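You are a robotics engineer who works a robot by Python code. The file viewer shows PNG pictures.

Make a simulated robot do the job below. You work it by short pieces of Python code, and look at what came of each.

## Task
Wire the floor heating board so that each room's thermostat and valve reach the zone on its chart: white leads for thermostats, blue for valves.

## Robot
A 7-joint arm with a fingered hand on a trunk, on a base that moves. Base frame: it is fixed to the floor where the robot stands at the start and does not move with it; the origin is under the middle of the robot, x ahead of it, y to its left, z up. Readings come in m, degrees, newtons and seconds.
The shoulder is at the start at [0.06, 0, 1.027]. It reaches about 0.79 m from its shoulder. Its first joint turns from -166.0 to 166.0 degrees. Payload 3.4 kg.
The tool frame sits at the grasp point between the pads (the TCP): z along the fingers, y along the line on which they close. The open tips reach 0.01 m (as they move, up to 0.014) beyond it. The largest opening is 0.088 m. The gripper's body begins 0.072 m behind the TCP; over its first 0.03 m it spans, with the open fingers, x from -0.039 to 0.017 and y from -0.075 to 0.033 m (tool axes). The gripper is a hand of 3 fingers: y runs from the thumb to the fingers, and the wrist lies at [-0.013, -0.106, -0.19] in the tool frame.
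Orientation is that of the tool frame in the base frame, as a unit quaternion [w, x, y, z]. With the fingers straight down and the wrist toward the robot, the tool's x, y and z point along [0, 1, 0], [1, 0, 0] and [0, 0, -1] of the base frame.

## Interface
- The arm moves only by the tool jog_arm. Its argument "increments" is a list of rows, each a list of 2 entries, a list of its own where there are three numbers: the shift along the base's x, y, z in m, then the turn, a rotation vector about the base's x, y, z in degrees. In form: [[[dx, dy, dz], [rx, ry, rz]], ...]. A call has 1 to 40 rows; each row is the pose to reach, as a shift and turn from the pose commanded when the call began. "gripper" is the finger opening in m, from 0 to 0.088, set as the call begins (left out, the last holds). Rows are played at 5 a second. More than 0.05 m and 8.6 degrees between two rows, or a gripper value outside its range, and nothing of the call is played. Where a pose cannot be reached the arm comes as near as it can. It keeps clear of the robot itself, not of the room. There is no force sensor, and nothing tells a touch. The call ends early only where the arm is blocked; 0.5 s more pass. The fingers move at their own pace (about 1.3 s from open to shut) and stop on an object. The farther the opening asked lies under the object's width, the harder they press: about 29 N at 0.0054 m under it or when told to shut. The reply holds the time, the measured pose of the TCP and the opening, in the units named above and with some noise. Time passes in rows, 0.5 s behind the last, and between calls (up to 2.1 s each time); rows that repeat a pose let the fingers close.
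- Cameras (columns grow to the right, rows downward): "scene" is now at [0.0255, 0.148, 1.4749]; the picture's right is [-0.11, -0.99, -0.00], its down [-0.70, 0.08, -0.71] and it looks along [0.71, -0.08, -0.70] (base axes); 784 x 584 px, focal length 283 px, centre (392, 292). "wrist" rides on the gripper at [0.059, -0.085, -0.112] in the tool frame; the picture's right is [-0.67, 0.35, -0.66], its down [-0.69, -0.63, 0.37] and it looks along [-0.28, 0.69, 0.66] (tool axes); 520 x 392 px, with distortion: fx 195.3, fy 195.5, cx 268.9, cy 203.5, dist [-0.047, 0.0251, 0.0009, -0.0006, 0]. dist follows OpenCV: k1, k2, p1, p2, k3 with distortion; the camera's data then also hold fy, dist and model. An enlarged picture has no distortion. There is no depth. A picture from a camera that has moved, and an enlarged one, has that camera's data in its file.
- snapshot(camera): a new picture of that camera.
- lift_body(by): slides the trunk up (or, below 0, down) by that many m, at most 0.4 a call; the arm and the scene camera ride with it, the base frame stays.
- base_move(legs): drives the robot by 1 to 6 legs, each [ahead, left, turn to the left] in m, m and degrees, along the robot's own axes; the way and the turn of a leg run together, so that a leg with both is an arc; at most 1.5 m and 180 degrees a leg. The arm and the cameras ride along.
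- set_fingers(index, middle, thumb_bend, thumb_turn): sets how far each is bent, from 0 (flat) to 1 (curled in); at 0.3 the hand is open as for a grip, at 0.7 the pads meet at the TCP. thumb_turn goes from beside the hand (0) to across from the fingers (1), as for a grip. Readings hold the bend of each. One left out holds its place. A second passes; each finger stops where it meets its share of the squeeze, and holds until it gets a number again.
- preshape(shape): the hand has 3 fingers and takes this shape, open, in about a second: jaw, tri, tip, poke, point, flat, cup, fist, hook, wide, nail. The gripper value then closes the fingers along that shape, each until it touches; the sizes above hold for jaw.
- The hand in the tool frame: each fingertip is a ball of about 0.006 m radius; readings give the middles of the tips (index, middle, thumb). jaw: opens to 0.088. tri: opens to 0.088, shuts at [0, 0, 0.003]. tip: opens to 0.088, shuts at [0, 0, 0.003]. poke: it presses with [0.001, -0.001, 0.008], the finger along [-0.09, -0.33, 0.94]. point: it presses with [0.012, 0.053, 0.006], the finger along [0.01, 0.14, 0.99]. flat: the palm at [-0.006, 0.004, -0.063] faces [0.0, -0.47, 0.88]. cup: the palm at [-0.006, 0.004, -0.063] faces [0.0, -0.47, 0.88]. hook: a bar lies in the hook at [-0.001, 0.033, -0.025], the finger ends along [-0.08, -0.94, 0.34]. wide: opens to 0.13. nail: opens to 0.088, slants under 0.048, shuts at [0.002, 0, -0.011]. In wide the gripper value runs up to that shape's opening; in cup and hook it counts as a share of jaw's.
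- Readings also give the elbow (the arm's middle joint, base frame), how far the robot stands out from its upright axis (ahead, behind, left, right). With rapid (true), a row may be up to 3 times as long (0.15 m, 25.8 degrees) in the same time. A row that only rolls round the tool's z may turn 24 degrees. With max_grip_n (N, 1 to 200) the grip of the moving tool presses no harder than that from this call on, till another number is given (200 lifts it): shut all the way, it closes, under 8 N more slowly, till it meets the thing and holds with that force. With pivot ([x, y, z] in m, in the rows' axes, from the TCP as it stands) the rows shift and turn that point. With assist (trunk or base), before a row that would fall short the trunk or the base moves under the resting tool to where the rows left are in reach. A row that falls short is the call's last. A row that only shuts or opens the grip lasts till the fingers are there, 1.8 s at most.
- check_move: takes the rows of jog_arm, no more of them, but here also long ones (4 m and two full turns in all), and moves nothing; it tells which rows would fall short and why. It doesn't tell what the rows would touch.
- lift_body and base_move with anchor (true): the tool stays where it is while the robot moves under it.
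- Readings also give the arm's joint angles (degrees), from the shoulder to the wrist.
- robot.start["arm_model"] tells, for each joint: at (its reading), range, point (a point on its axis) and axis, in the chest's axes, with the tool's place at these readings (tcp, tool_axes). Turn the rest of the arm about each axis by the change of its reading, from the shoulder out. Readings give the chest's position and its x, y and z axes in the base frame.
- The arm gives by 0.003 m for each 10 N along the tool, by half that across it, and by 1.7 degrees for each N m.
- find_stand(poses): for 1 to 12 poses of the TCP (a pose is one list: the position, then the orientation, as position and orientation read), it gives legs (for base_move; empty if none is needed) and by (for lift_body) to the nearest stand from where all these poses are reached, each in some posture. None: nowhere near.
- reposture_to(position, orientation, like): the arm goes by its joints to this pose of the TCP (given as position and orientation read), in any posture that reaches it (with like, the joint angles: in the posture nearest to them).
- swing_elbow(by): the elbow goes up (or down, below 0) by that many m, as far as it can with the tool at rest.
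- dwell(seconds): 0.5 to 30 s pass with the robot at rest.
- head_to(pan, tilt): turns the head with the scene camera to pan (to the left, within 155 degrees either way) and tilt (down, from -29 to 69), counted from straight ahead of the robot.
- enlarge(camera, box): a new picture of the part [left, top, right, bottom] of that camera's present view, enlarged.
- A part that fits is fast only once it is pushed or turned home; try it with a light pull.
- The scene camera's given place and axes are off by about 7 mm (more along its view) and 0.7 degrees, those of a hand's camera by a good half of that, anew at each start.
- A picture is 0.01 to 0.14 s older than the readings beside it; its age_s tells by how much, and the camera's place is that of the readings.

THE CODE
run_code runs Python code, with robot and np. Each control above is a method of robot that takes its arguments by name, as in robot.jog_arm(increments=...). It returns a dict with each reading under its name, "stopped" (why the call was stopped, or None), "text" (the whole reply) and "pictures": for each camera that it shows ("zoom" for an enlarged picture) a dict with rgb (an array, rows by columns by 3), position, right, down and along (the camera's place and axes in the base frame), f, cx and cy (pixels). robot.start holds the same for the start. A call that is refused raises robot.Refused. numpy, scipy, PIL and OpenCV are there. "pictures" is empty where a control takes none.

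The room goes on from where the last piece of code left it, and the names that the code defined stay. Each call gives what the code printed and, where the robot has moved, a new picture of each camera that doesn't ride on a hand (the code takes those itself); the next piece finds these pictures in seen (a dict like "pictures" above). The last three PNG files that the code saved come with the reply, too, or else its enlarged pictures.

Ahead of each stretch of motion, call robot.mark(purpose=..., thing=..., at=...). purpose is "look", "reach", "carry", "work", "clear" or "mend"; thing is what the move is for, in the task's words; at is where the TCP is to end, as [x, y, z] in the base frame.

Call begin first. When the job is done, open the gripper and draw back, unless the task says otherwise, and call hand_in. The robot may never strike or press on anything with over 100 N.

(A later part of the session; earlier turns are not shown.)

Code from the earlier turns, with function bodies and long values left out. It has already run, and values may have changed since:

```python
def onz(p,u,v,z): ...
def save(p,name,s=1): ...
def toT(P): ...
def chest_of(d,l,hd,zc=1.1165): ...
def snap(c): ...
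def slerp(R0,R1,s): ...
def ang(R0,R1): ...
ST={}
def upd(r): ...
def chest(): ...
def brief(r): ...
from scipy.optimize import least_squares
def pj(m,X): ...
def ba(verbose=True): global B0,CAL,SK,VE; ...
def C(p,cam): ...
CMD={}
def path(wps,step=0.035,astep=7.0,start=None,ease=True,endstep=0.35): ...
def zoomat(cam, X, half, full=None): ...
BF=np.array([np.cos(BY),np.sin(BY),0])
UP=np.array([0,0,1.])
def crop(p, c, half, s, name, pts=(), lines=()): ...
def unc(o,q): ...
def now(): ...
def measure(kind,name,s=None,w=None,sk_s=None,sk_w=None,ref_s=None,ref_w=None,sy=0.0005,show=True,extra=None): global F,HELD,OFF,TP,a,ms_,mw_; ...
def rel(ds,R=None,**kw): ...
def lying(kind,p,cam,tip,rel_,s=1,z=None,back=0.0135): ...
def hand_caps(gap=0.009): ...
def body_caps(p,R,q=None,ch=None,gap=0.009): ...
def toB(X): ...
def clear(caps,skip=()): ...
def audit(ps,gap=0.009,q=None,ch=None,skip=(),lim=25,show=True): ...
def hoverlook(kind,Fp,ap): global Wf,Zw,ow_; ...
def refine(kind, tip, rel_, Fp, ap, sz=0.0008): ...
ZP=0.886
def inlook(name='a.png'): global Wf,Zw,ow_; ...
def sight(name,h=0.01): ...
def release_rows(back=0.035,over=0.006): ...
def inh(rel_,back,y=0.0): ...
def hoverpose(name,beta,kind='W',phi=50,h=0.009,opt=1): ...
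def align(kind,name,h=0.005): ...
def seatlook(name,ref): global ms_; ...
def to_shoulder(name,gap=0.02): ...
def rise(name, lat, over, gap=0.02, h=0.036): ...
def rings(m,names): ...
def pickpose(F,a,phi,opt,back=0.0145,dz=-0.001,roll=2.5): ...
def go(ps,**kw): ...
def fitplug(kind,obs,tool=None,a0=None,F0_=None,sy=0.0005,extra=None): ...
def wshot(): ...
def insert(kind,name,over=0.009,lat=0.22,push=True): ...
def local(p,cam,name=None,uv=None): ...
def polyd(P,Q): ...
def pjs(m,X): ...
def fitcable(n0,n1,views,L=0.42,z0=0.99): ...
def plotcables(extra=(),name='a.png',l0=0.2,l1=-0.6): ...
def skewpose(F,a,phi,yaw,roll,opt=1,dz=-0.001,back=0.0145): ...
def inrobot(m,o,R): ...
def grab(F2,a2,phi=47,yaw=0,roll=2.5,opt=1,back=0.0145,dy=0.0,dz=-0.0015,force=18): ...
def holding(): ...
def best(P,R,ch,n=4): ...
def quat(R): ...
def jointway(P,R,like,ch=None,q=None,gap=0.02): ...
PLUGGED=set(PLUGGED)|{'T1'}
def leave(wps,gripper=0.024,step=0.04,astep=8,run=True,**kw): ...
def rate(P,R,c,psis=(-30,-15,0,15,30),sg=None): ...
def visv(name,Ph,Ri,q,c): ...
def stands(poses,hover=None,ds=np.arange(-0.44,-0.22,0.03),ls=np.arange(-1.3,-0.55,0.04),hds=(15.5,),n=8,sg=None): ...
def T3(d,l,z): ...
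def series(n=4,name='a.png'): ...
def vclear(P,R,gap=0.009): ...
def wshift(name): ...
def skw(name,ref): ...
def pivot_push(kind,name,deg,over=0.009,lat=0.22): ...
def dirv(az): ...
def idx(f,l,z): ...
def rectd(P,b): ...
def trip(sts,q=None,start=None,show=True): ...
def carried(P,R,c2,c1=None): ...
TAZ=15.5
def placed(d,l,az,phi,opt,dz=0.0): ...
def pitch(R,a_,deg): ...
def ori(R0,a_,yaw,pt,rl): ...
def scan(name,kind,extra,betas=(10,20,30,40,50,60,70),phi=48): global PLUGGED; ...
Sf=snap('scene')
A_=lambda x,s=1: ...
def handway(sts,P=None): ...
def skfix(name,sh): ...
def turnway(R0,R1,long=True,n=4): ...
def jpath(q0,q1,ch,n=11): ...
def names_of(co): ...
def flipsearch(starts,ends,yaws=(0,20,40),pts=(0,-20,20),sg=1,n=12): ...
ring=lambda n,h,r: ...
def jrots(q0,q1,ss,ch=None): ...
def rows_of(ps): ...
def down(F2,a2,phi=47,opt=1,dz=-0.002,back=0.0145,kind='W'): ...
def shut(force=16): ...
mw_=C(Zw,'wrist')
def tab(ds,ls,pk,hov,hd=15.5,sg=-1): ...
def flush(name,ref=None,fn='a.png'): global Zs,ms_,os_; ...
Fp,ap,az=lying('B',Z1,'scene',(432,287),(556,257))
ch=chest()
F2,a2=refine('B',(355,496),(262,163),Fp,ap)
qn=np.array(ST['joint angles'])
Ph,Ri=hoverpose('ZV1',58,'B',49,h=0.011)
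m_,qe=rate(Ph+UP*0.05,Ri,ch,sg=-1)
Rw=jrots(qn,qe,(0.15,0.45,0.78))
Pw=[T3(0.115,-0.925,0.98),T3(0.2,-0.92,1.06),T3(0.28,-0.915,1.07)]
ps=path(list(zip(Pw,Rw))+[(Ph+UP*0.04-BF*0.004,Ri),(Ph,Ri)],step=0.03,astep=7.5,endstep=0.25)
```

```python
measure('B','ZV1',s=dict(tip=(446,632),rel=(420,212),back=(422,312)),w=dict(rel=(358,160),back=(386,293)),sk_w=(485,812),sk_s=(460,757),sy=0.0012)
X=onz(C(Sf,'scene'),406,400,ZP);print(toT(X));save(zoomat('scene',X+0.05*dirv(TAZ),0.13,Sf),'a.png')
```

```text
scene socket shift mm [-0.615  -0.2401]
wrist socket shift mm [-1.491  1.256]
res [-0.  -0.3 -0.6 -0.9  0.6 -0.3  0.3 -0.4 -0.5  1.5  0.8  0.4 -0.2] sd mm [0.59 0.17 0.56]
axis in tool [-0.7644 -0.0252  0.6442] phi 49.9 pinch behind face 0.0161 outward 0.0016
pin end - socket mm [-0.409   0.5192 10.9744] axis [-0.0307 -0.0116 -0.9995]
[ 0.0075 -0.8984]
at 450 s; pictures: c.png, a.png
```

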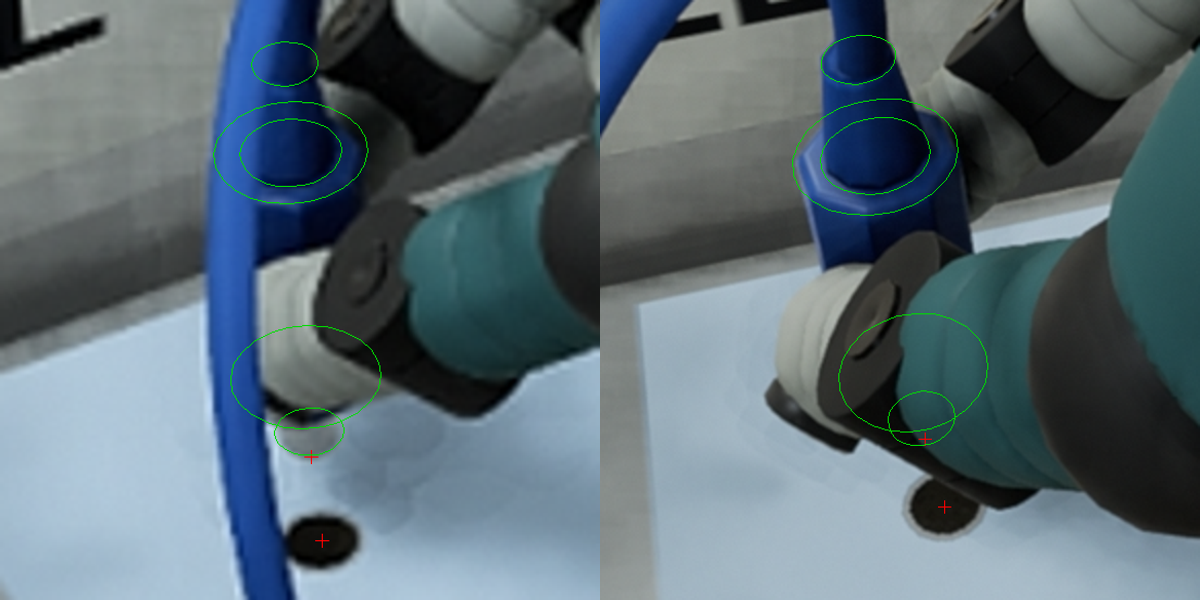

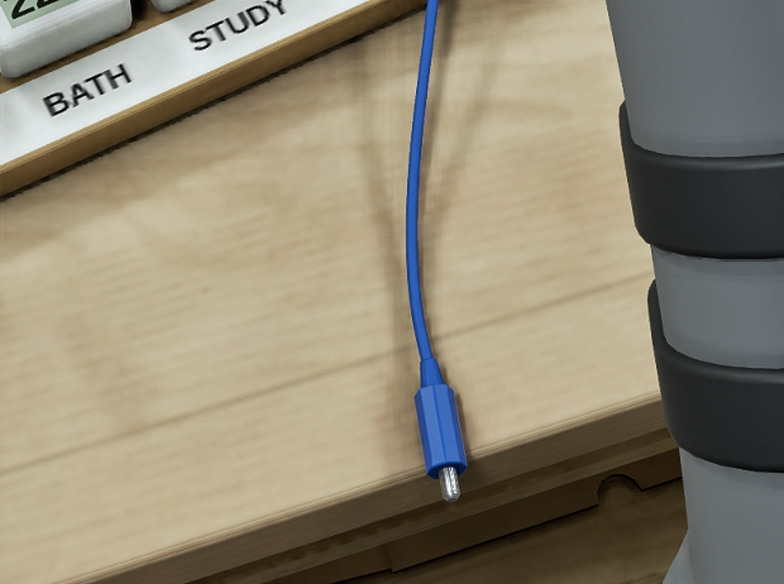

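```python
robot.mark(purpose='work',thing='blue plug into valve zone 1',at=[float(x) for x in CMD['p']-UP*0.02])
ok=insert('B','ZV1')
seatlook('ZV1','ZV2');save(zoomat('scene',X+0.05*dirv(TAZ),0.13,Sf),'c.png')
```

```text
t 451.9 rows 5 stop None pos [ 0.7795 -0.2583  0.9522] err mm [-0.5  1.   1.7] deg 0.3 gap 0.0031 q [0.9, 40.5, -17.7, 102.0, -67.1, -42.2, 111.8]
entered: moved [  0.8  -0.7 -15.4] asked [  0.409   -0.5192 -15.9744]
t 453.5 rows 6 stop None pos [ 0.7812 -0.2572  0.9449] err mm [1.  0.1 7.9] deg 0.4 gap 0.0019 q [1.1, 42.1, -17.3, 101.5, -65.2, -42.7, 110.0]
pushed: moved [ 1.7  1.1 -7.3] asked [  0.2016   1.9697 -13.5   ] [[0.0009, 0.0086, 0.0037], [-0.0065, -0.0026, -0.0496], [0.0003, -0.0091, 0.0022]]
scene SOCKET NOT FOUND
at 453 s; pictures: scene, b.png, a.png, c.png
```

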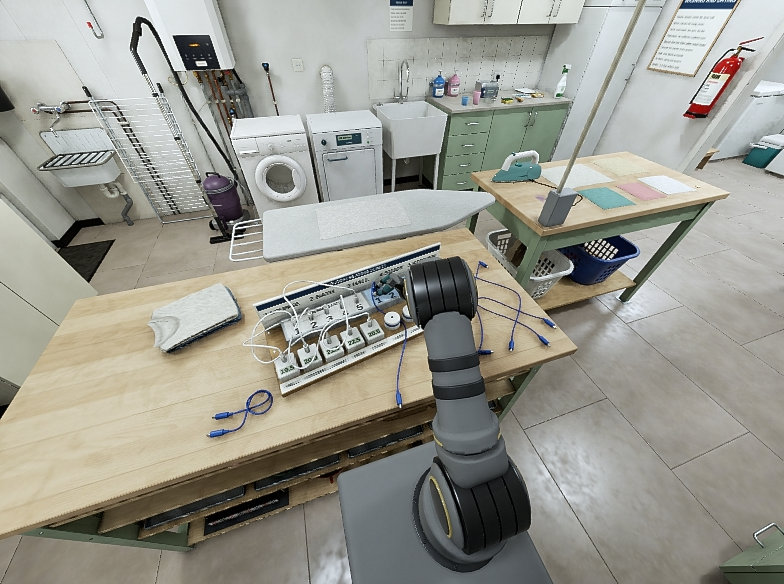

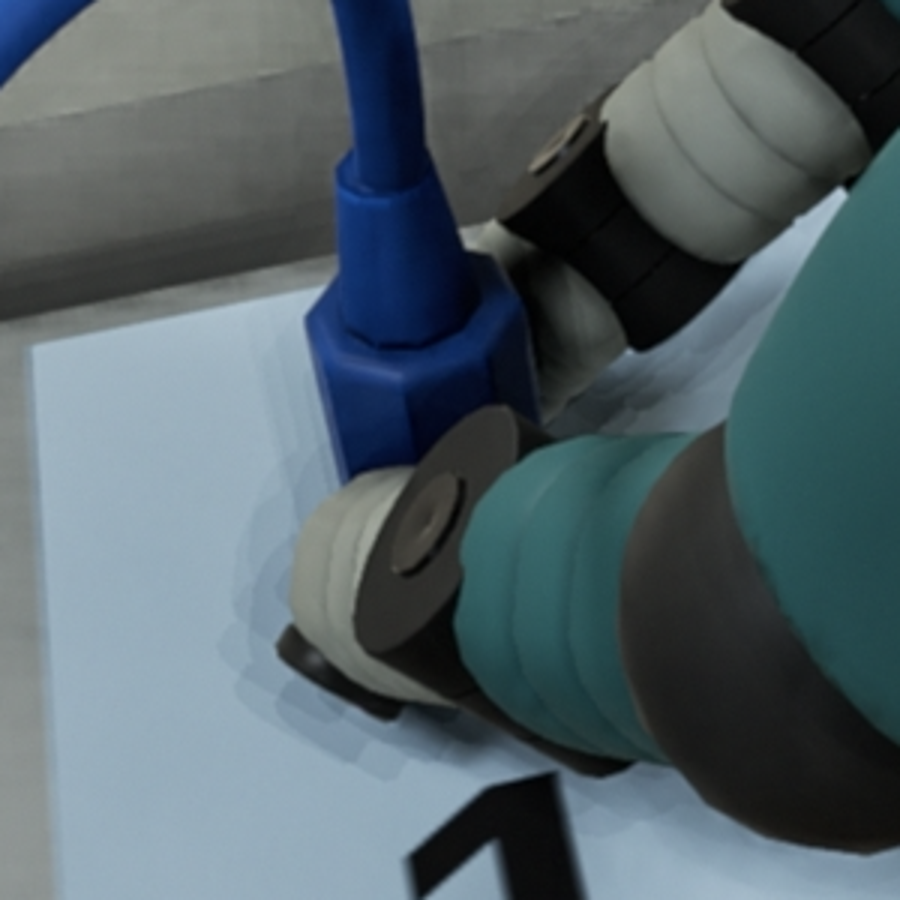

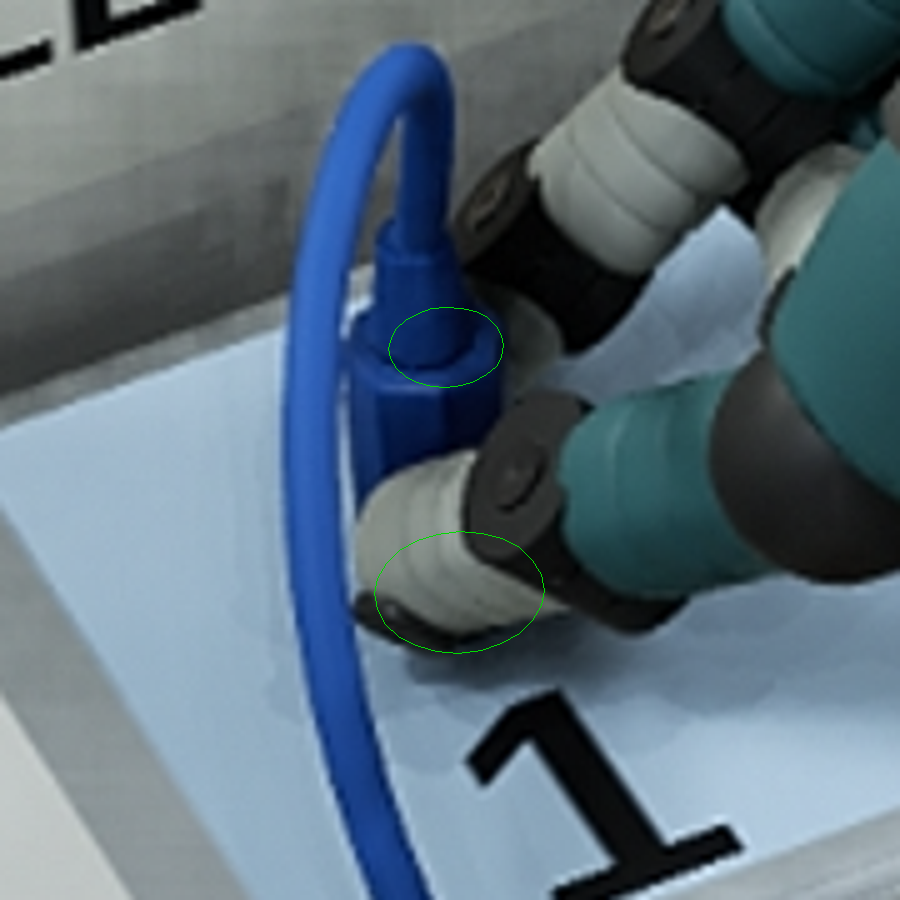

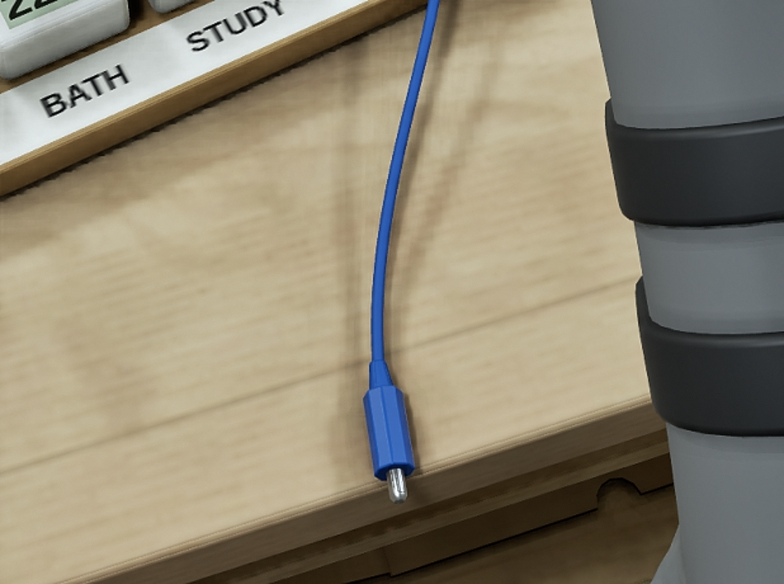

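```python
pb=np.array(ST['position']);r=rel([-UP*0.002,-UP*0.003,-UP*0.003]);print((np.array(r['position'])-pb)*1000,r['fingertips'])
seatlook('ZV1','ZV3')
```

```text
t 454.3 rows 3 stop None pos [ 0.7801 -0.2592  0.9433] err mm [-0.1 -1.9  9.3] deg 0.5 gap 0.0025 q [1.3, 42.5, -17.2, 101.4, -64.8, -43.0, 109.4]
[-1.1 -2.  -1.6] [[0.0019, 0.0074, 0.0033], [-0.007, -0.0021, -0.0497], [0.0004, -0.0105, 0.0017]]
scene SOCKET NOT FOUND
at 454 s; pictures: scene, b.png, a.png
```

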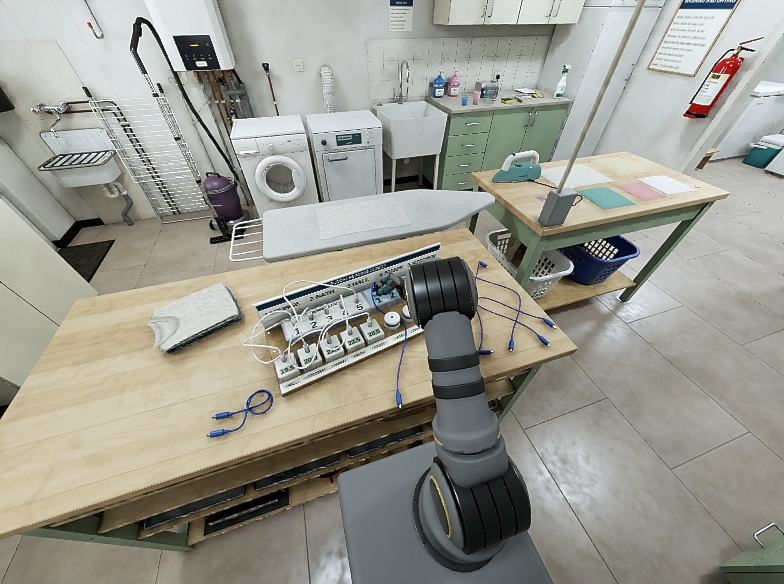

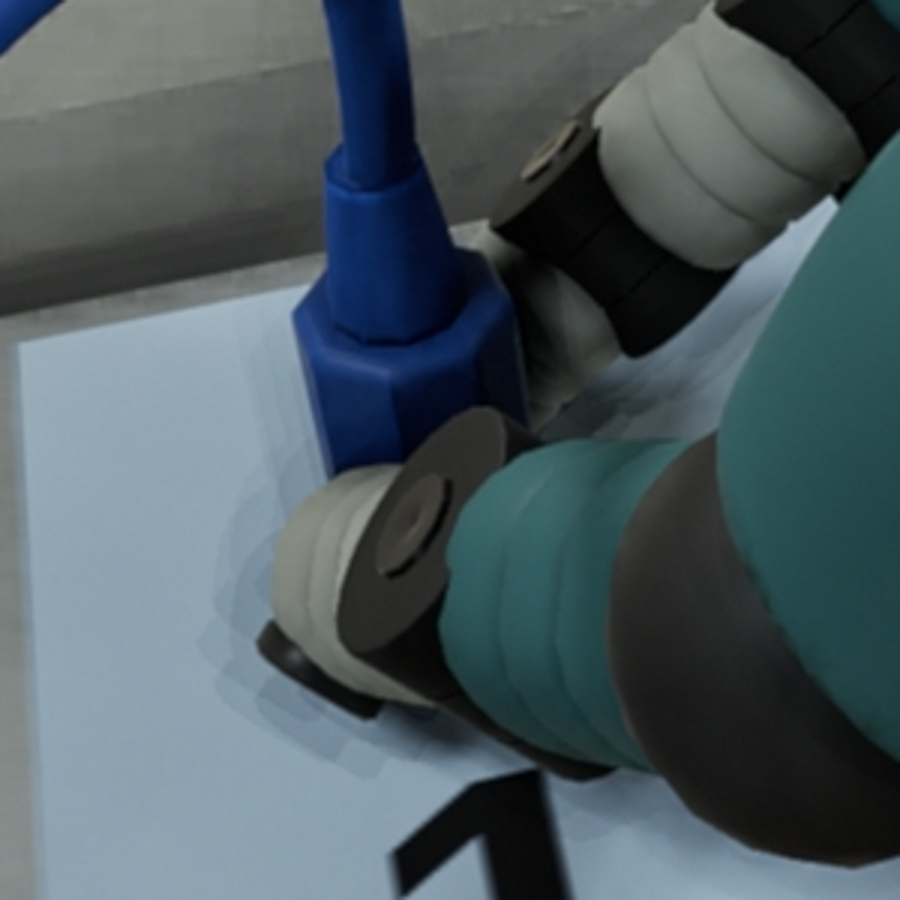

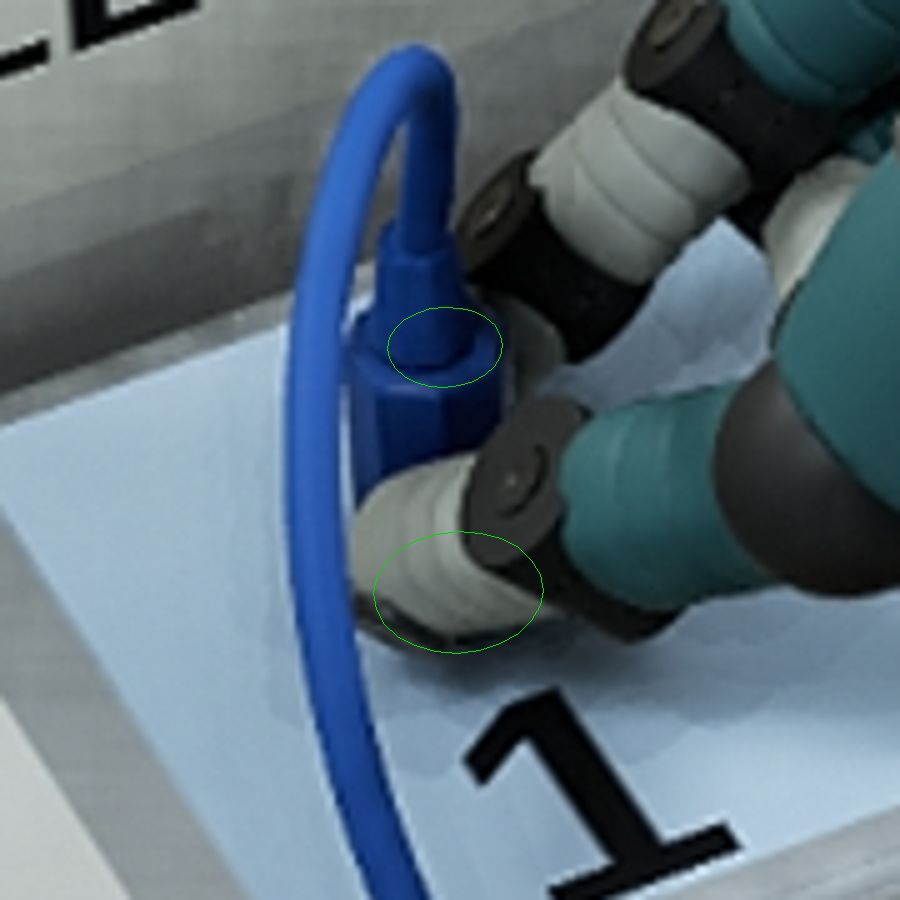

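```python
pre,bk=release_rows(back=0.035,over=0.009)
ps=pre+path([bk,(bk[0]+UP*0.02,bk[1])],start=pre[-1],step=0.03)
robot.mark(purpose='clear',thing='blue plug in valve zone 1',at=[float(x) for x in ps[-1][0]])
go(ps,gripper=0.022);flush('ZV1','ZV2')
Wf=snap('wrist');save(zoomat('wrist',SK['ZV1']+UP*0.012,0.035,Wf),'b.png',1.5)
```

```text
t 456.3 rows 7 stop None pos [ 0.7784 -0.2846  0.9865] err mm [1.1 0.8 0.6] deg 0.4 gap 0.0235 q [3.0, 35.2, -19.5, 103.1, -75.3, -43.6, 118.0]
scene socket shift mm [-0.789 -0.12 ]
at 456 s; pictures: scene, a.png, b.png
```

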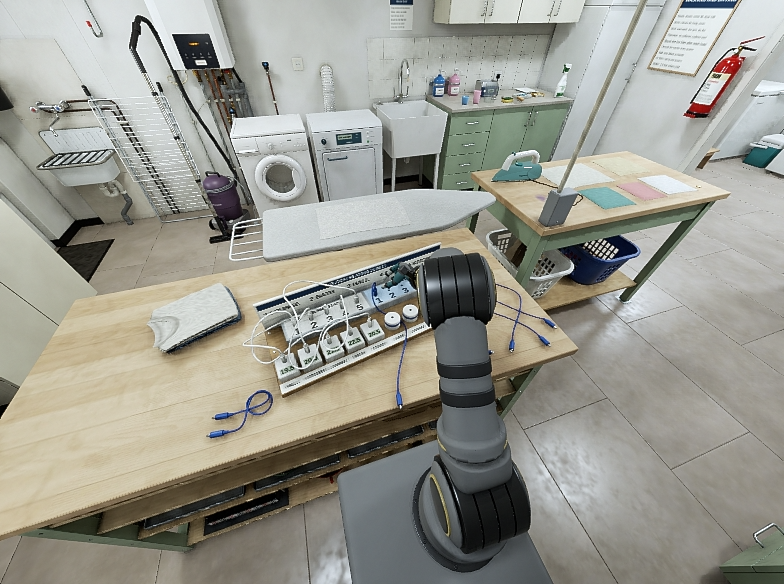

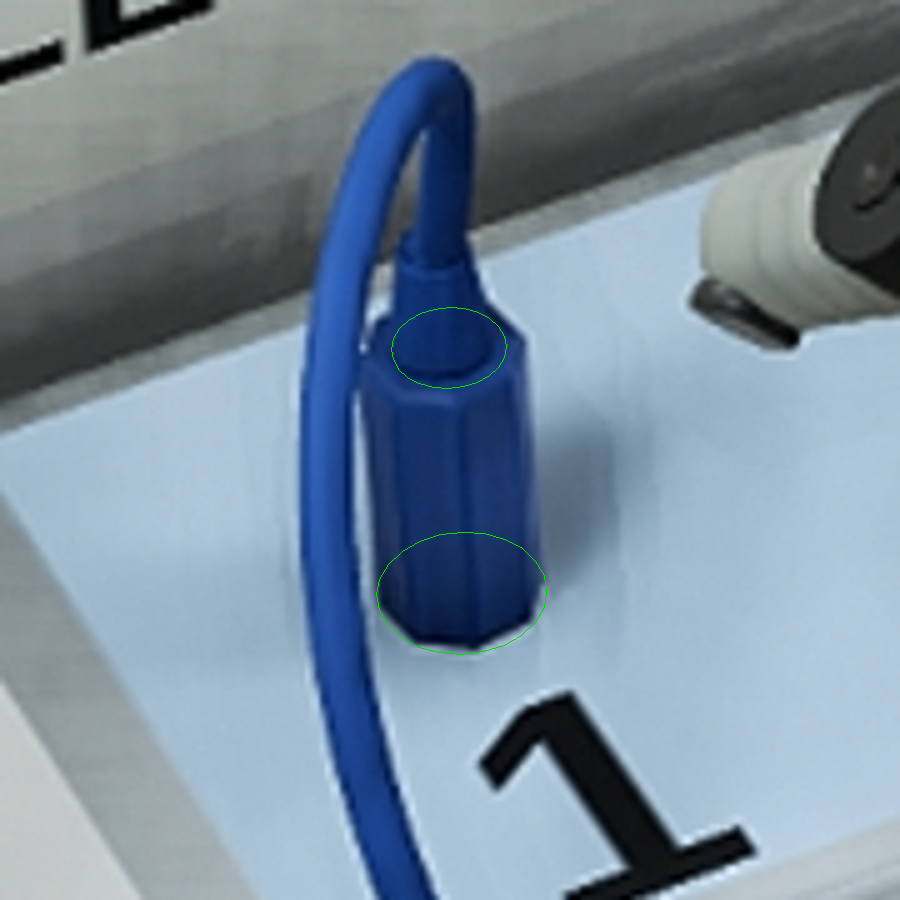

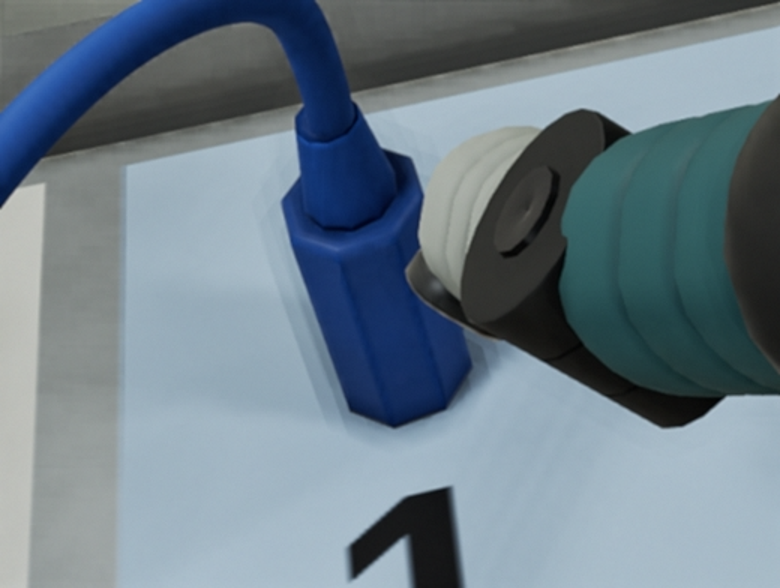

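```python
Sf=snap('scene');Zs=zoomat('scene',(SK['ZV1']+SK['ZT5'])/2+UP*0.015,0.03,Sf);ms_=local(Zs,'scene','ZV2');print(Zs['f'])
def big(p,m,name,fn,half=48,s=9,gam=0.6):
    q=dict(p);q['rgb']=(255*(p['rgb']/255.)**gam).astype(np.uint8);return crop(q,pj(m,SK[name]+UP*0.016),half,s,fn)[0]
oa=big(Zs,ms_,'ZV1','a.png',56,8);ob=big(Zs,ms_,'ZT5','b.png',56,8,1.0)
Zw=zoomat('wrist',SK['ZV1']+UP*0.012,0.03,Wf);q=dict(Zw);q['rgb']=(255*(Zw['rgb']/255.)**0.6).astype(np.uint8);ow2=crop(q,(260,196),196,3,'c.png')[0]
```

```text
scene socket shift mm [-0.789 -0.12 ]
2265.9
at 456 s; pictures: a.png, b.png, c.png
```

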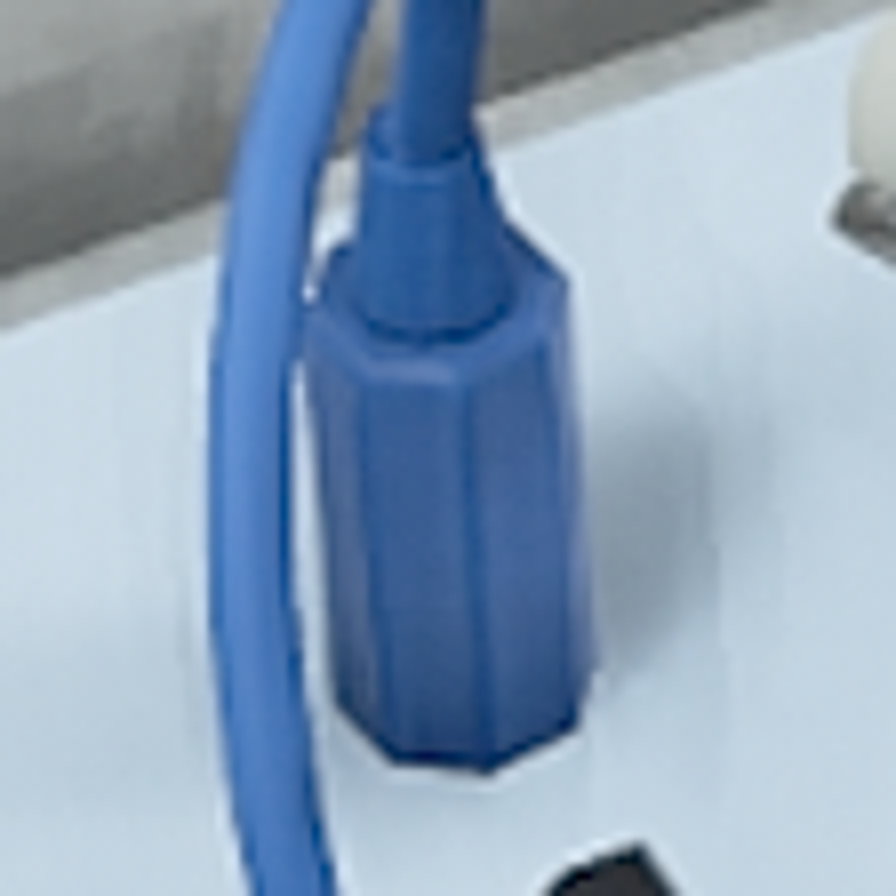

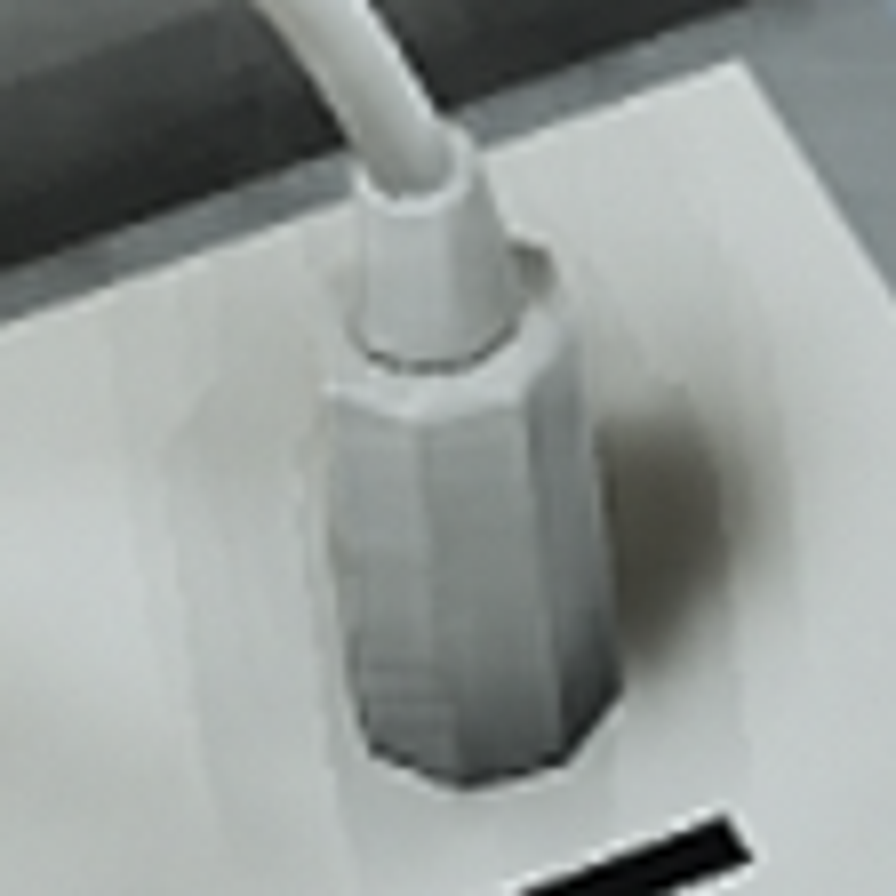

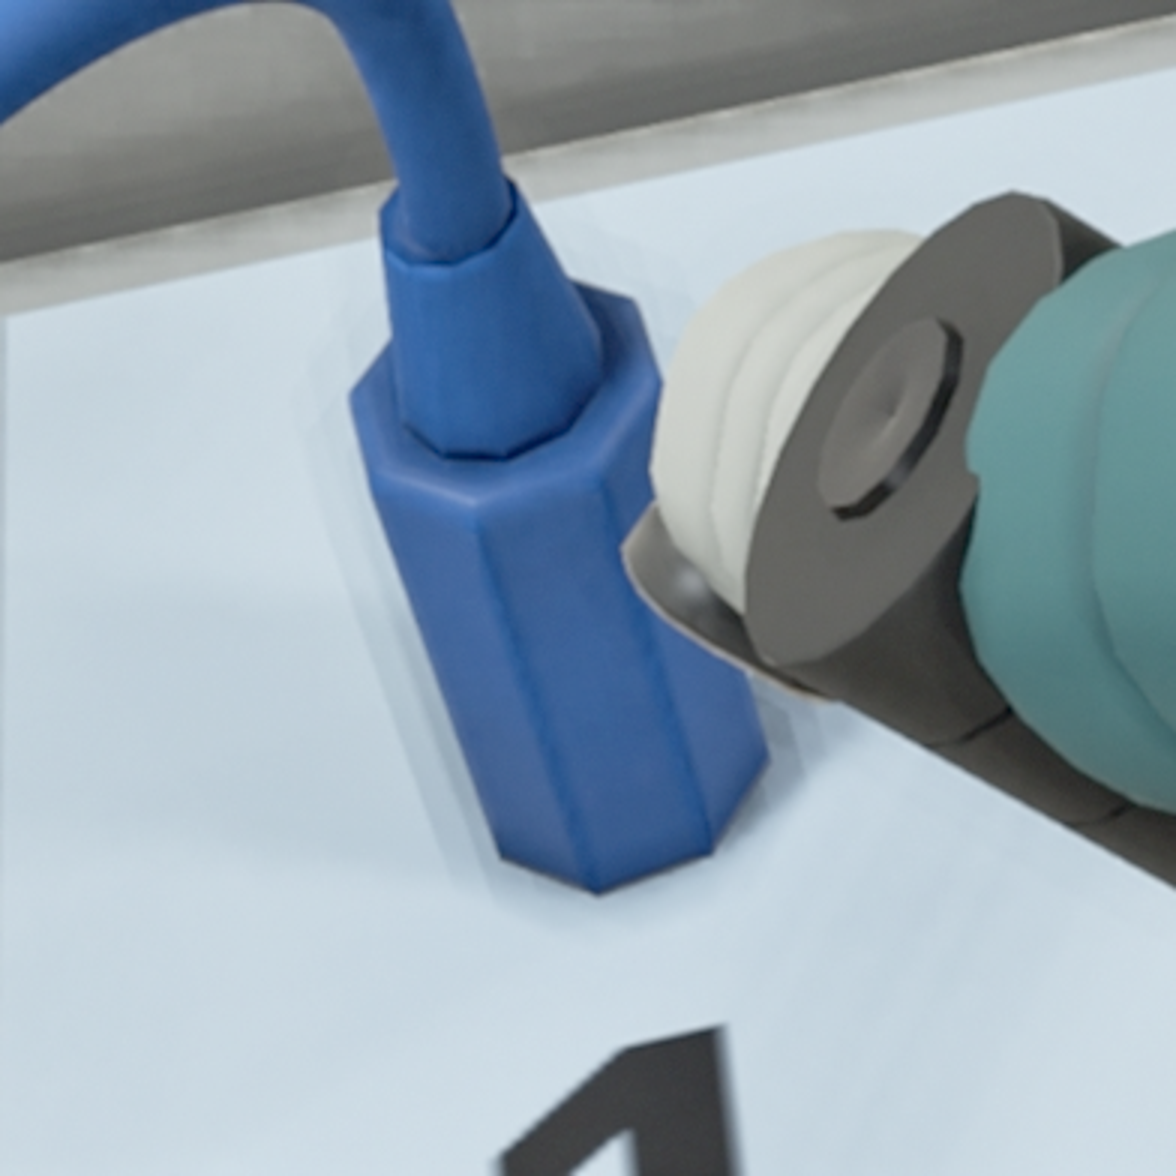

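```python
zs=SK['ZV1'][2]
Kc=onz(mw_,*(pj(mw_,SK['ZV1'])+(np.array([38,516])-[485,812])/3),zs)
mS=local(Zs,'scene','ZV2');K1=onz(mS,*unc(oa,(640,848)),zs)
print('scene check of socket from the 1:',(onz(mS,*(unc(oa,(640,848))+(np.array([460,757])-[567,857])/5),zs)-SK['ZV1'])*1000)
dS=onz(mS,*(unc(oa,(640,848))+(np.array([460,757])-[567,857])/5),zs)-SK['ZV1'];mS['position']=mS['position']-dS;K1=K1-dS
mW=C(Zw,'wrist')
def rs(t):
    m=dict(mW);m['position']=mW['position']+t;return np.r_[pj(m,Kc)-unc(ow2,(7,317)),pj(m,K1)-unc(ow2,(722,1025)),t*300]
f_=least_squares(rs,np.zeros(3),x_scale=1e-3);print(f_.x*1000,f_.fun);mW['position']=mW['position']+f_.x
def footfit(name,views,lat=0.0005):
    bestf=None
    for ks in [(0,k) for k in range(-2,3)][:5 if len(views)>1 else 1]:
      for a0 in np.arange(0,6.28,0.785):
        def res(x):
            out=[x[2:4]/lat]
            for (m,o,qs),k0 in zip(views,ks):
                for k,q in enumerate(qs):
                    X=SK[name]+np.array([x[2]+0.0065*np.cos(x[1]+(k+k0)*np.pi/4),x[3]+0.0065*np.sin(x[1]+(k+k0)*np.pi/4),x[0]]);out.append((pj(m,X)-unc(o,q))*((X-m['position'])@m['along'])/m['f']/0.00015)
            return np.concatenate(out)
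        f=least_squares(res,[0.001,a0,0,0],x_scale=[1e-3,.1,1e-3,1e-3])
        if bestf is None or f.cost<bestf.cost: bestf=f
    print(name,'foot mm %.2f'%(bestf.x[0]*1000),'lateral',np.round(bestf.x[2:]*1000,2),np.round(bestf.fun,1))
vs=(mS,oa,[(340,708),(395,762),(488,772),(578,726)]);vw=(mW,ow2,[(500,857),(597,893),(712,852),(768,757)])
footfit('ZV1',[vs],1e-5);footfit('ZV1',[vw],1e-5);footfit('ZV1',[vs,vw])
footfit('ZT5',[(mS,ob,[(372,752),(467,790),(565,765),(624,692)])],1e-5)
```

```text
scene socket shift mm [-0.789 -0.12 ]
scene check of socket from the 1: [-0.2059 -0.0907  0.    ]
[ 0.1497 -1.0893  1.4914] [ 1.34   -1.4612 -1.141   1.2438  0.0449 -0.3268  0.4474]
ZV1 foot mm 0.64 lateral [-0.  0.] [-0.   0.1 -1.8 -2.  -0.7  0.1  2.4  0.7  1.4  1.2]
ZV1 foot mm 0.79 lateral [-0.  0.] [-0.1  0.1 -0.1 -1.   0.5  0.2  0.3  0.2  1.3  0. ]
ZV1 foot mm 0.75 lateral [-0.08  0.12] [-0.2  0.2 -2.5 -1.7 -1.1  0.3  2.2  0.5  0.9  0.7 -0.5 -0.1  0.4  0.6  0.1  0.1  0.5 -0.3]
ZT5 foot mm 0.25 lateral [ 0. -0.] [ 0.  -0.2 -0.9  1.5 -1.2  0.   0.6 -0.8 -1.5 -0.4]
at 456 s; pictures: none, as the robot has not moved
```

```python
PLUGGED.add('ZV1');old=set(PLUGGED)
Z1=zoomat('scene',T3(0.015,-0.885,ZP),0.05,Sf);save(Z1,'a.png');save(zoomat('scene',T3(0.15,-0.92,0.92),0.22,Sf),'b.png')
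```

```text
at 456 s; pictures: a.png, b.png
```

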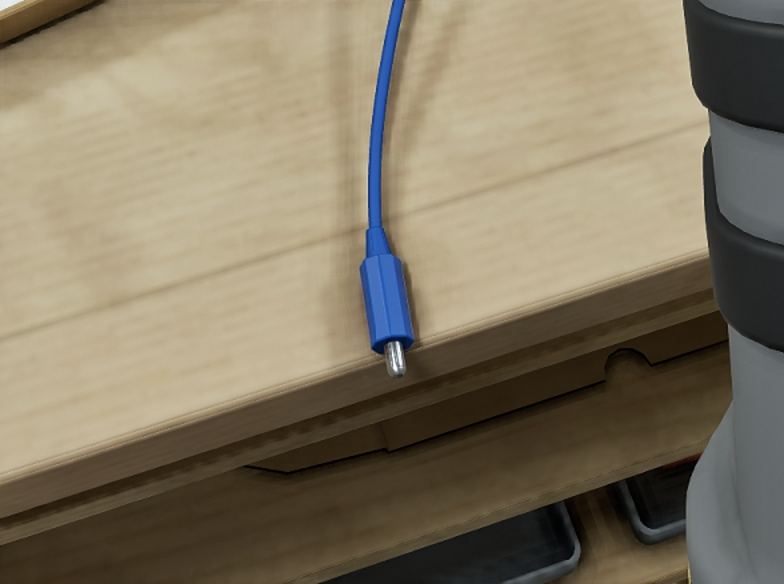

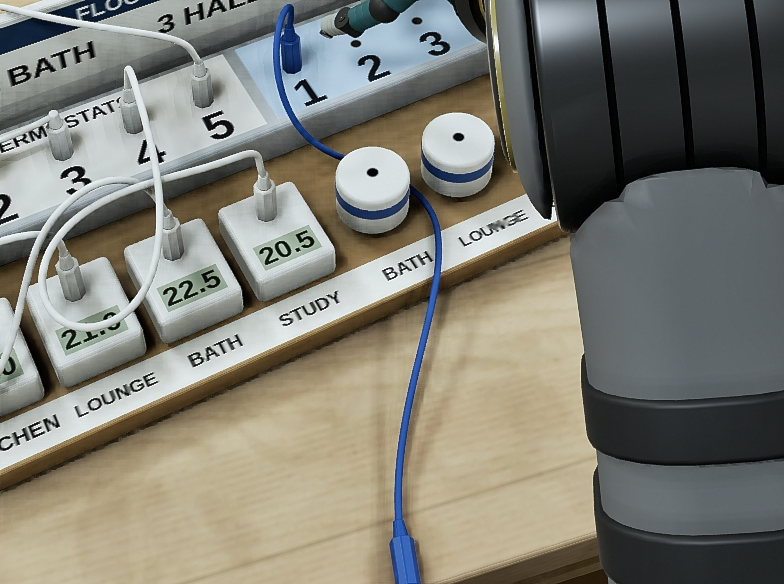

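```python
Fp,ap,az=lying('B',Z1,'scene',(397,368),(375,230))
Pp,Rp=pickpose(Fp,ap,47,1)
print({k:v for k,v in clear(body_caps(Pp,Rp,gap=0.022)).items() if v[0]<40})
pk=[(Pp,Rp),(Pp+UP*0.035,Rp),placed(0.059,-0.478,92,47,1)]
for sg in (-1,1):
    print('sg',sg);tab((-0.24,-0.3,-0.36),(-0.5,-0.58,-0.66,-0.74),pk,[('V2',(30,40,55)),('ZV2',(60,)),('V1',(25,))],sg=sg)
```

```text
len 0.0428 (model 0.0425) az -174.2 face [ 0.4571 -0.314   0.886 ] table [-0.0003 -0.8811]
{'board': (15.7, 'cam'), 'therm': (-8.4, 'cam'), 'table': (-1.2, 'tip'), 'plugT4': (24.2, 'cam')}
sg -1
-0.24 -0.5 [45, 43, 16] V2 30:24/7/-55 40:- 55:- | ZV2 60:- | V1 25:43/6/-44
-0.24 -0.58 [41, 40, 23] V2 30:43/6/-47 40:39/6/-57 55:31/8/-76 | ZV2 60:- | V1 25:45/5/-40
-0.24 -0.66 [32, 30, 29] V2 30:45/5/-42 40:52/5/-51 55:48/6/-64 | ZV2 60:35/7/-63 | V1 25:27/4/-38
-0.24 -0.74 [24, 24, 33] V2 30:28/4/-39 40:35/4/-46 55:49/5/-57 | ZV2 60:46/5/-54 | V1 25:13/2/-36
-0.3 -0.5 [38, 37, 14] V2 30:- 40:- 55:- | ZV2 60:- | V1 25:34/7/-40
-0.3 -0.58 [36, 36, 21] V2 30:34/6/-43 40:29/7/-55 55:- | ZV2 60:- | V1 25:51/6/-35
-0.3 -0.66 [30, 30, 23] V2 30:50/6/-38 40:45/6/-47 55:39/6/-62 | ZV2 60:- | V1 25:37/5/-32
-0.3 -0.74 [25, 22, 30] V2 30:39/5/-34 40:46/5/-42 55:50/5/-54 | ZV2 60:34/6/-54 | V1 25:24/2/-31
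-0.36 -0.5 [29, 28, 10] V2 30:- 40:- 55:- | ZV2 60:- | V1 25:19/7/-38
-0.36 -0.58 [30, 28, 14] V2 30:20/7/-42 40:- 55:- | ZV2 60:- | V1 25:40/7/-31
-0.36 -0.66 [28, 27, 21] V2 30:39/6/-34 40:34/6/-44 55:24/7/-63 | ZV2 60:- | V1 25:50/5/-27
-0.36 -0.74 [21, 21, 26] V2 30:52/6/-29 40:47/6/-38 55:40/6/-52 | ZV2 60:- | V1 25:37/-0/-25
sg 1
-0.24 -0.5 [51, 50, 32] V2 30:39/7/55 40:- 55:- | ZV2 60:- | V1 25:68/6/44
-0.24 -0.58 [42, 40, 31] V2 30:67/6/47 40:58/6/51 55:31/8/76 | ZV2 60:- | V1 25:45/5/40
-0.24 -0.66 [32, 30, 29] V2 30:45/5/42 40:55/5/51 55:56/6/51 | ZV2 60:48/7/63 | V1 25:27/4/38
-0.24 -0.74 [26, 25, 24] V2 30:28/4/39 40:35/4/46 55:49/5/57 | ZV2 60:63/5/46 | V1 25:13/2/36
-0.3 -0.5 [45, 43, 25] V2 30:- 40:- 55:- | ZV2 60:- | V1 25:62/7/40
-0.3 -0.58 [46, 43, 27] V2 30:61/6/43 40:47/7/55 55:- | ZV2 60:- | V1 25:55/6/35
-0.3 -0.66 [43, 41, 23] V2 30:56/6/38 40:66/6/47 55:55/6/57 | ZV2 60:- | V1 25:37/5/32
-0.3 -0.74 [38, 36, 19] V2 30:39/5/34 40:46/5/42 55:60/5/54 | ZV2 60:54/6/54 | V1 25:24/2/31
-0.36 -0.5 [32, 31, 17] V2 30:- 40:- 55:- | ZV2 60:- | V1 25:46/7/38
-0.36 -0.58 [35, 33, 21] V2 30:44/7/42 40:- 55:- | ZV2 60:- | V1 25:68/7/31
-0.36 -0.66 [34, 32, 16] V2 30:67/6/34 40:61/6/44 55:32/7/63 | ZV2 60:- | V1 25:50/5/27
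-0.36 -0.74 [31, 28, 12] V2 30:52/6/29 40:60/6/38 55:62/6/52 | ZV2 60:- | V1 25:31/-15/33
at 456 s; pictures: none, as the robot has not moved
```

```python
print([(np.round(a_,3),np.round(b_,3),r_1,n) for a_,b_,r_1,n in hand_caps(0.022) if n in('cam',)])
for phi in (47,50,52,54,56,58):
    P_,R_=pickpose(Fp,ap,phi,1,dz=-0.0005,back=0.015);c=clear(body_caps(P_,R_,gap=0.022));cp=[a_ for a_,b_,r_1,n in body_caps(P_,R_) if n=='cam'][0]
    print(phi,{k:v for k,v in c.items() if v[0]<30},np.round(toB(cp)[0],4))
```

```text
[(array([ 0.062, -0.094, -0.124]), array([ 0.062, -0.094, -0.124]), 0.019, 'cam')]
47 {'board': (16.2, 'cam'), 'therm': (-8.3, 'cam'), 'table': (-0.7, 'tip'), 'plugT4': (23.7, 'cam')} [-0.1439 -0.1169  0.9322]
50 {'board': (23.0, 'cam'), 'therm': (-1.1, 'cam'), 'table': (-0.7, 'tip'), 'plugT4': (26.5, 'cam')} [-0.1464 -0.1157  0.939 ]
52 {'board': (27.4, 'cam'), 'therm': (3.7, 'cam'), 'table': (-0.7, 'tip'), 'plugT4': (28.5, 'cam')} [-0.1483 -0.1148  0.9434]
54 {'therm': (8.5, 'cam'), 'table': (-0.7, 'tip')} [-0.1504 -0.1138  0.9478]
56 {'therm': (13.4, 'cam'), 'table': (-0.6, 'tip')} [-0.1526 -0.1128  0.9521]
58 {'therm': (18.2, 'cam'), 'table': (-0.6, 'tip')} [-0.1549 -0.1117  0.9563]
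at 456 s; pictures: none, as the robot has not moved
```

```python
Pp,Rp=pickpose(Fp,ap,53,1,back=0.015)
robot.mark(purpose='reach',thing='free plug of the LOUNGE valve lead',at=[float(x) for x in Pp])
c2=chest_of(-0.26,-0.68,15.5,1.1067);ch=chest();qn=np.array(ST['joint angles'])
m_,qe=rate(Pp+UP*0.035,Rp,c2,sg=-1);print(m_,np.round(qe),ang(CMD['R'],Rp))
Rm=slerp(CMD['R'],Rp,0.3)
ps=path([(T3(0.26,-1.0,1.045),slerp(CMD['R'],Rp,0.08)),(T3(0.14,-1.13,1.07),Rm)],step=0.04,astep=8);Q=audit(ps,gap=0.022);go(ps)
r=upd(robot.base_move(legs=trip([(-0.26,-0.68,15.5)])));brief(r);now();print(toT(chest()[0]),toT(CMD['p']))
Sf=snap('scene');Z1=zoomat('scene',Fp,0.05,Sf);save(Z1,'a.png')
```

```text
29.056195017721777 [ 18.  29.   0. 118. 133. -72. -80.] 112.23777447575546
rows 9 end q [ -23.   16.  -74.  111. -129.  -49.  157.] err 0.0000 margin 12 max dq 10 min|q6| 42 {}
t 458.9 rows 9 stop None pos [ 0.6583 -0.5159  1.0724] err mm [-0.7  0.3  2.4] deg 0.3 gap 0.0235 q [0.8, 7.1, -45.1, 110.9, -142.8, -43.0, 166.7]
[[0.026, 0.225, -0.087]] {'table1': 0.05, 'table2': 0.853, 'cupboard': 0.786, 'pole': 0.814}
t 460.9 stop None pos [0.6228, -0.2915, 1.0719] gap 0.0235 q [0.8, 7.1, -45.1, 110.9, -142.8, -43.0, 166.7] chest [0.1525, -0.191, 1.1069] hd 15.5
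[-0.2608 -0.6809] [ 0.1658 -0.9037]
at 461 s; pictures: scene, a.png
```

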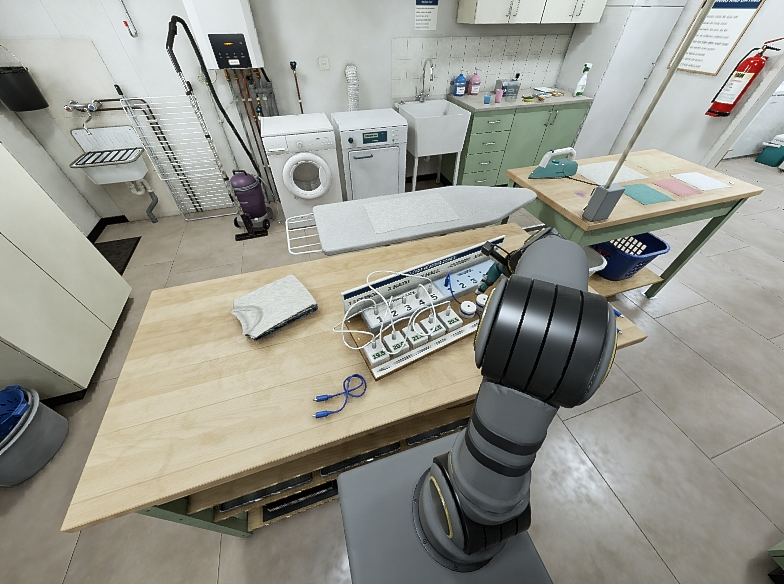

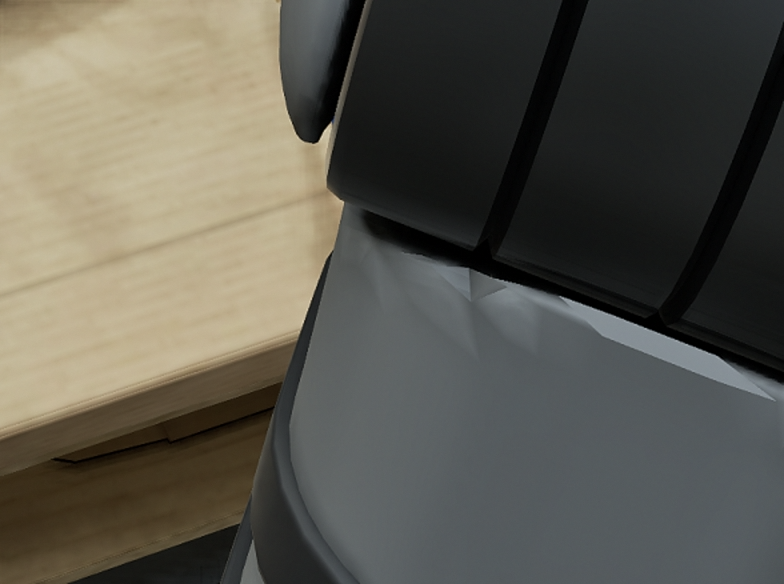

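```python
ch=chest();qn=np.array(ST['joint angles'])
for dz,dl in ((0.035,0),(0.08,-0.01),(0.12,-0.02)):
  for psis in ((0,),(-15,),(-30,)):
    Pe=Pp+UP*dz+T3(0,dl,0)-T3(0,0,0);m_,qe=rate(Pe,Rp,ch,sg=1,psis=psis);print(dz,round(m_),np.round(qe))
    out=[]
    for p,R_,qq in jpath(qn,qe,ch,9):
        c=clear(body_caps(p,R_,qq,ch,0.022));k=min(c,key=lambda k:c[k][0]);out.append((*np.round(toT(p),2).tolist(),round(float(p[2]),3),k,c[k][0]))
    print('   ',out[1:])
```

```text
0.035 29 [ 18.  29.   0. 118. -47.  73. 100.]
    [(0.21, -0.92, 1.068, 'plugT5', 107.3), (0.24, -0.94, 1.061, 'plugT5', 105.8), (0.24, -0.96, 1.046, 'valves', 97.7), (0.23, -0.98, 1.022, 'valves', 72.7), (0.19, -0.99, 0.991, 'valves', 42.4), (0.14, -0.97, 0.958, 'valves', 53.4), (0.08, -0.94, 0.932, 'table', 41.8), (0.02, -0.88, 0.923, 'table', 34.2)]
0.035 27 [ -8.  32. -29. 118. -34.  65.  91.]
    [(0.21, -0.92, 1.068, 'plugT5', 107.1), (0.24, -0.94, 1.062, 'plugT5', 105.2), (0.24, -0.96, 1.048, 'valves', 98.9), (0.23, -0.98, 1.025, 'valves', 75.0), (0.19, -0.98, 0.995, 'valves', 46.4), (0.14, -0.97, 0.963, 'valves', 56.9), (0.08, -0.94, 0.937, 'plugT4', 45.2), (0.02, -0.88, 0.923, 'table', 34.1)]
0.035 25 [-26.  41. -49. 118. -19.  60.  79.]
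    [(0.21, -0.92, 1.064, 'plugT5', 103.2), (0.24, -0.94, 1.054, 'plugT5', 98.5), (0.24, -0.96, 1.038, 'valves', 88.9), (0.22, -0.98, 1.015, 'valves', 65.1), (0.18, -0.99, 0.988, 'valves', 42.8), (0.13, -0.97, 0.961, 'valves', 63.5), (0.07, -0.94, 0.938, 'plugT4', 42.4), (0.02, -0.88, 0.923, 'table', 34.1)]
0.08 30 [ 20.  22.   0. 117. -46.  77.  94.]
    [(0.21, -0.92, 1.075, 'plugT5', 114.8), (0.24, -0.95, 1.077, 'plugT5', 122.4), (0.24, -0.97, 1.07, 'valves', 120.7), (0.22, -0.99, 1.054, 'valves', 103.2), (0.18, -1.0, 1.028, 'valves', 79.8), (0.13, -0.99, 0.999, 'valves', 80.6), (0.07, -0.95, 0.976, 'plugT5', 83.0), (0.02, -0.89, 0.968, 'plugT4', 64.1)]
0.08 28 [-12.  26. -36. 117. -34.  69.  85.]
    [(0.21, -0.92, 1.075, 'plugT5', 114.5), (0.24, -0.95, 1.076, 'plugT5', 121.7), (0.24, -0.97, 1.07, 'valves', 120.7), (0.22, -0.99, 1.055, 'valves', 104.3), (0.18, -1.0, 1.031, 'valves', 83.7), (0.13, -0.99, 1.004, 'valves', 86.9), (0.07, -0.95, 0.981, 'plugT5', 84.8), (0.02, -0.89, 0.968, 'plugT4', 64.1)]
0.08 25 [-31.  36. -57. 117. -20.  64.  73.]
    [(0.21, -0.92, 1.07, 'plugT5', 109.9), (0.23, -0.95, 1.066, 'plugT5', 114.0), (0.23, -0.98, 1.058, 'valves', 108.0), (0.21, -1.0, 1.043, 'valves', 91.8), (0.17, -1.01, 1.023, 'valves', 79.2), (0.12, -0.99, 1.001, 'valves', 94.0), (0.06, -0.95, 0.982, 'plugT5', 81.1), (0.02, -0.89, 0.968, 'plugT4', 64.0)]
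0.12 32 [ 21.  17.   0. 115. -46.  81.  88.]
    [(0.21, -0.93, 1.082, 'plugT5', 121.9), (0.24, -0.96, 1.091, 'plugT5', 138.4), (0.24, -0.99, 1.093, 'valves', 142.2), (0.22, -1.01, 1.083, 'valves', 131.4), (0.18, -1.02, 1.063, 'valves', 114.2), (0.13, -1.0, 1.037, 'valves', 112.8), (0.07, -0.96, 1.016, 'plugT5', 115.8), (0.02, -0.9, 1.008, 'plugT4', 99.1)]
0.12 29 [-17.  22. -43. 115. -35.  74.  79.]
    [(0.21, -0.93, 1.081, 'plugT5', 121.5), (0.23, -0.96, 1.09, 'plugT5', 137.6), (0.23, -0.99, 1.092, 'valves', 141.0), (0.21, -1.01, 1.083, 'valves', 131.5), (0.17, -1.02, 1.065, 'valves', 118.2), (0.12, -1.0, 1.042, 'valves', 120.3), (0.07, -0.96, 1.02, 'plugT5', 116.9), (0.02, -0.9, 1.008, 'plugT4', 99.1)]
0.12 27 [-34.  33. -65. 115. -22.  68.  68.]
    [(0.21, -0.93, 1.075, 'plugT5', 116.5), (0.23, -0.96, 1.078, 'plugT5', 129.4), (0.23, -0.99, 1.077, 'valves', 126.1), (0.2, -1.02, 1.069, 'valves', 117.3), (0.16, -1.02, 1.055, 'valves', 113.0), (0.11, -1.01, 1.038, 'valves', 126.1), (0.06, -0.97, 1.021, 'plugT5', 112.0), (0.02, -0.9, 1.008, 'plugT4', 99.0)]
at 461 s; pictures: none, as the robot has not moved
```

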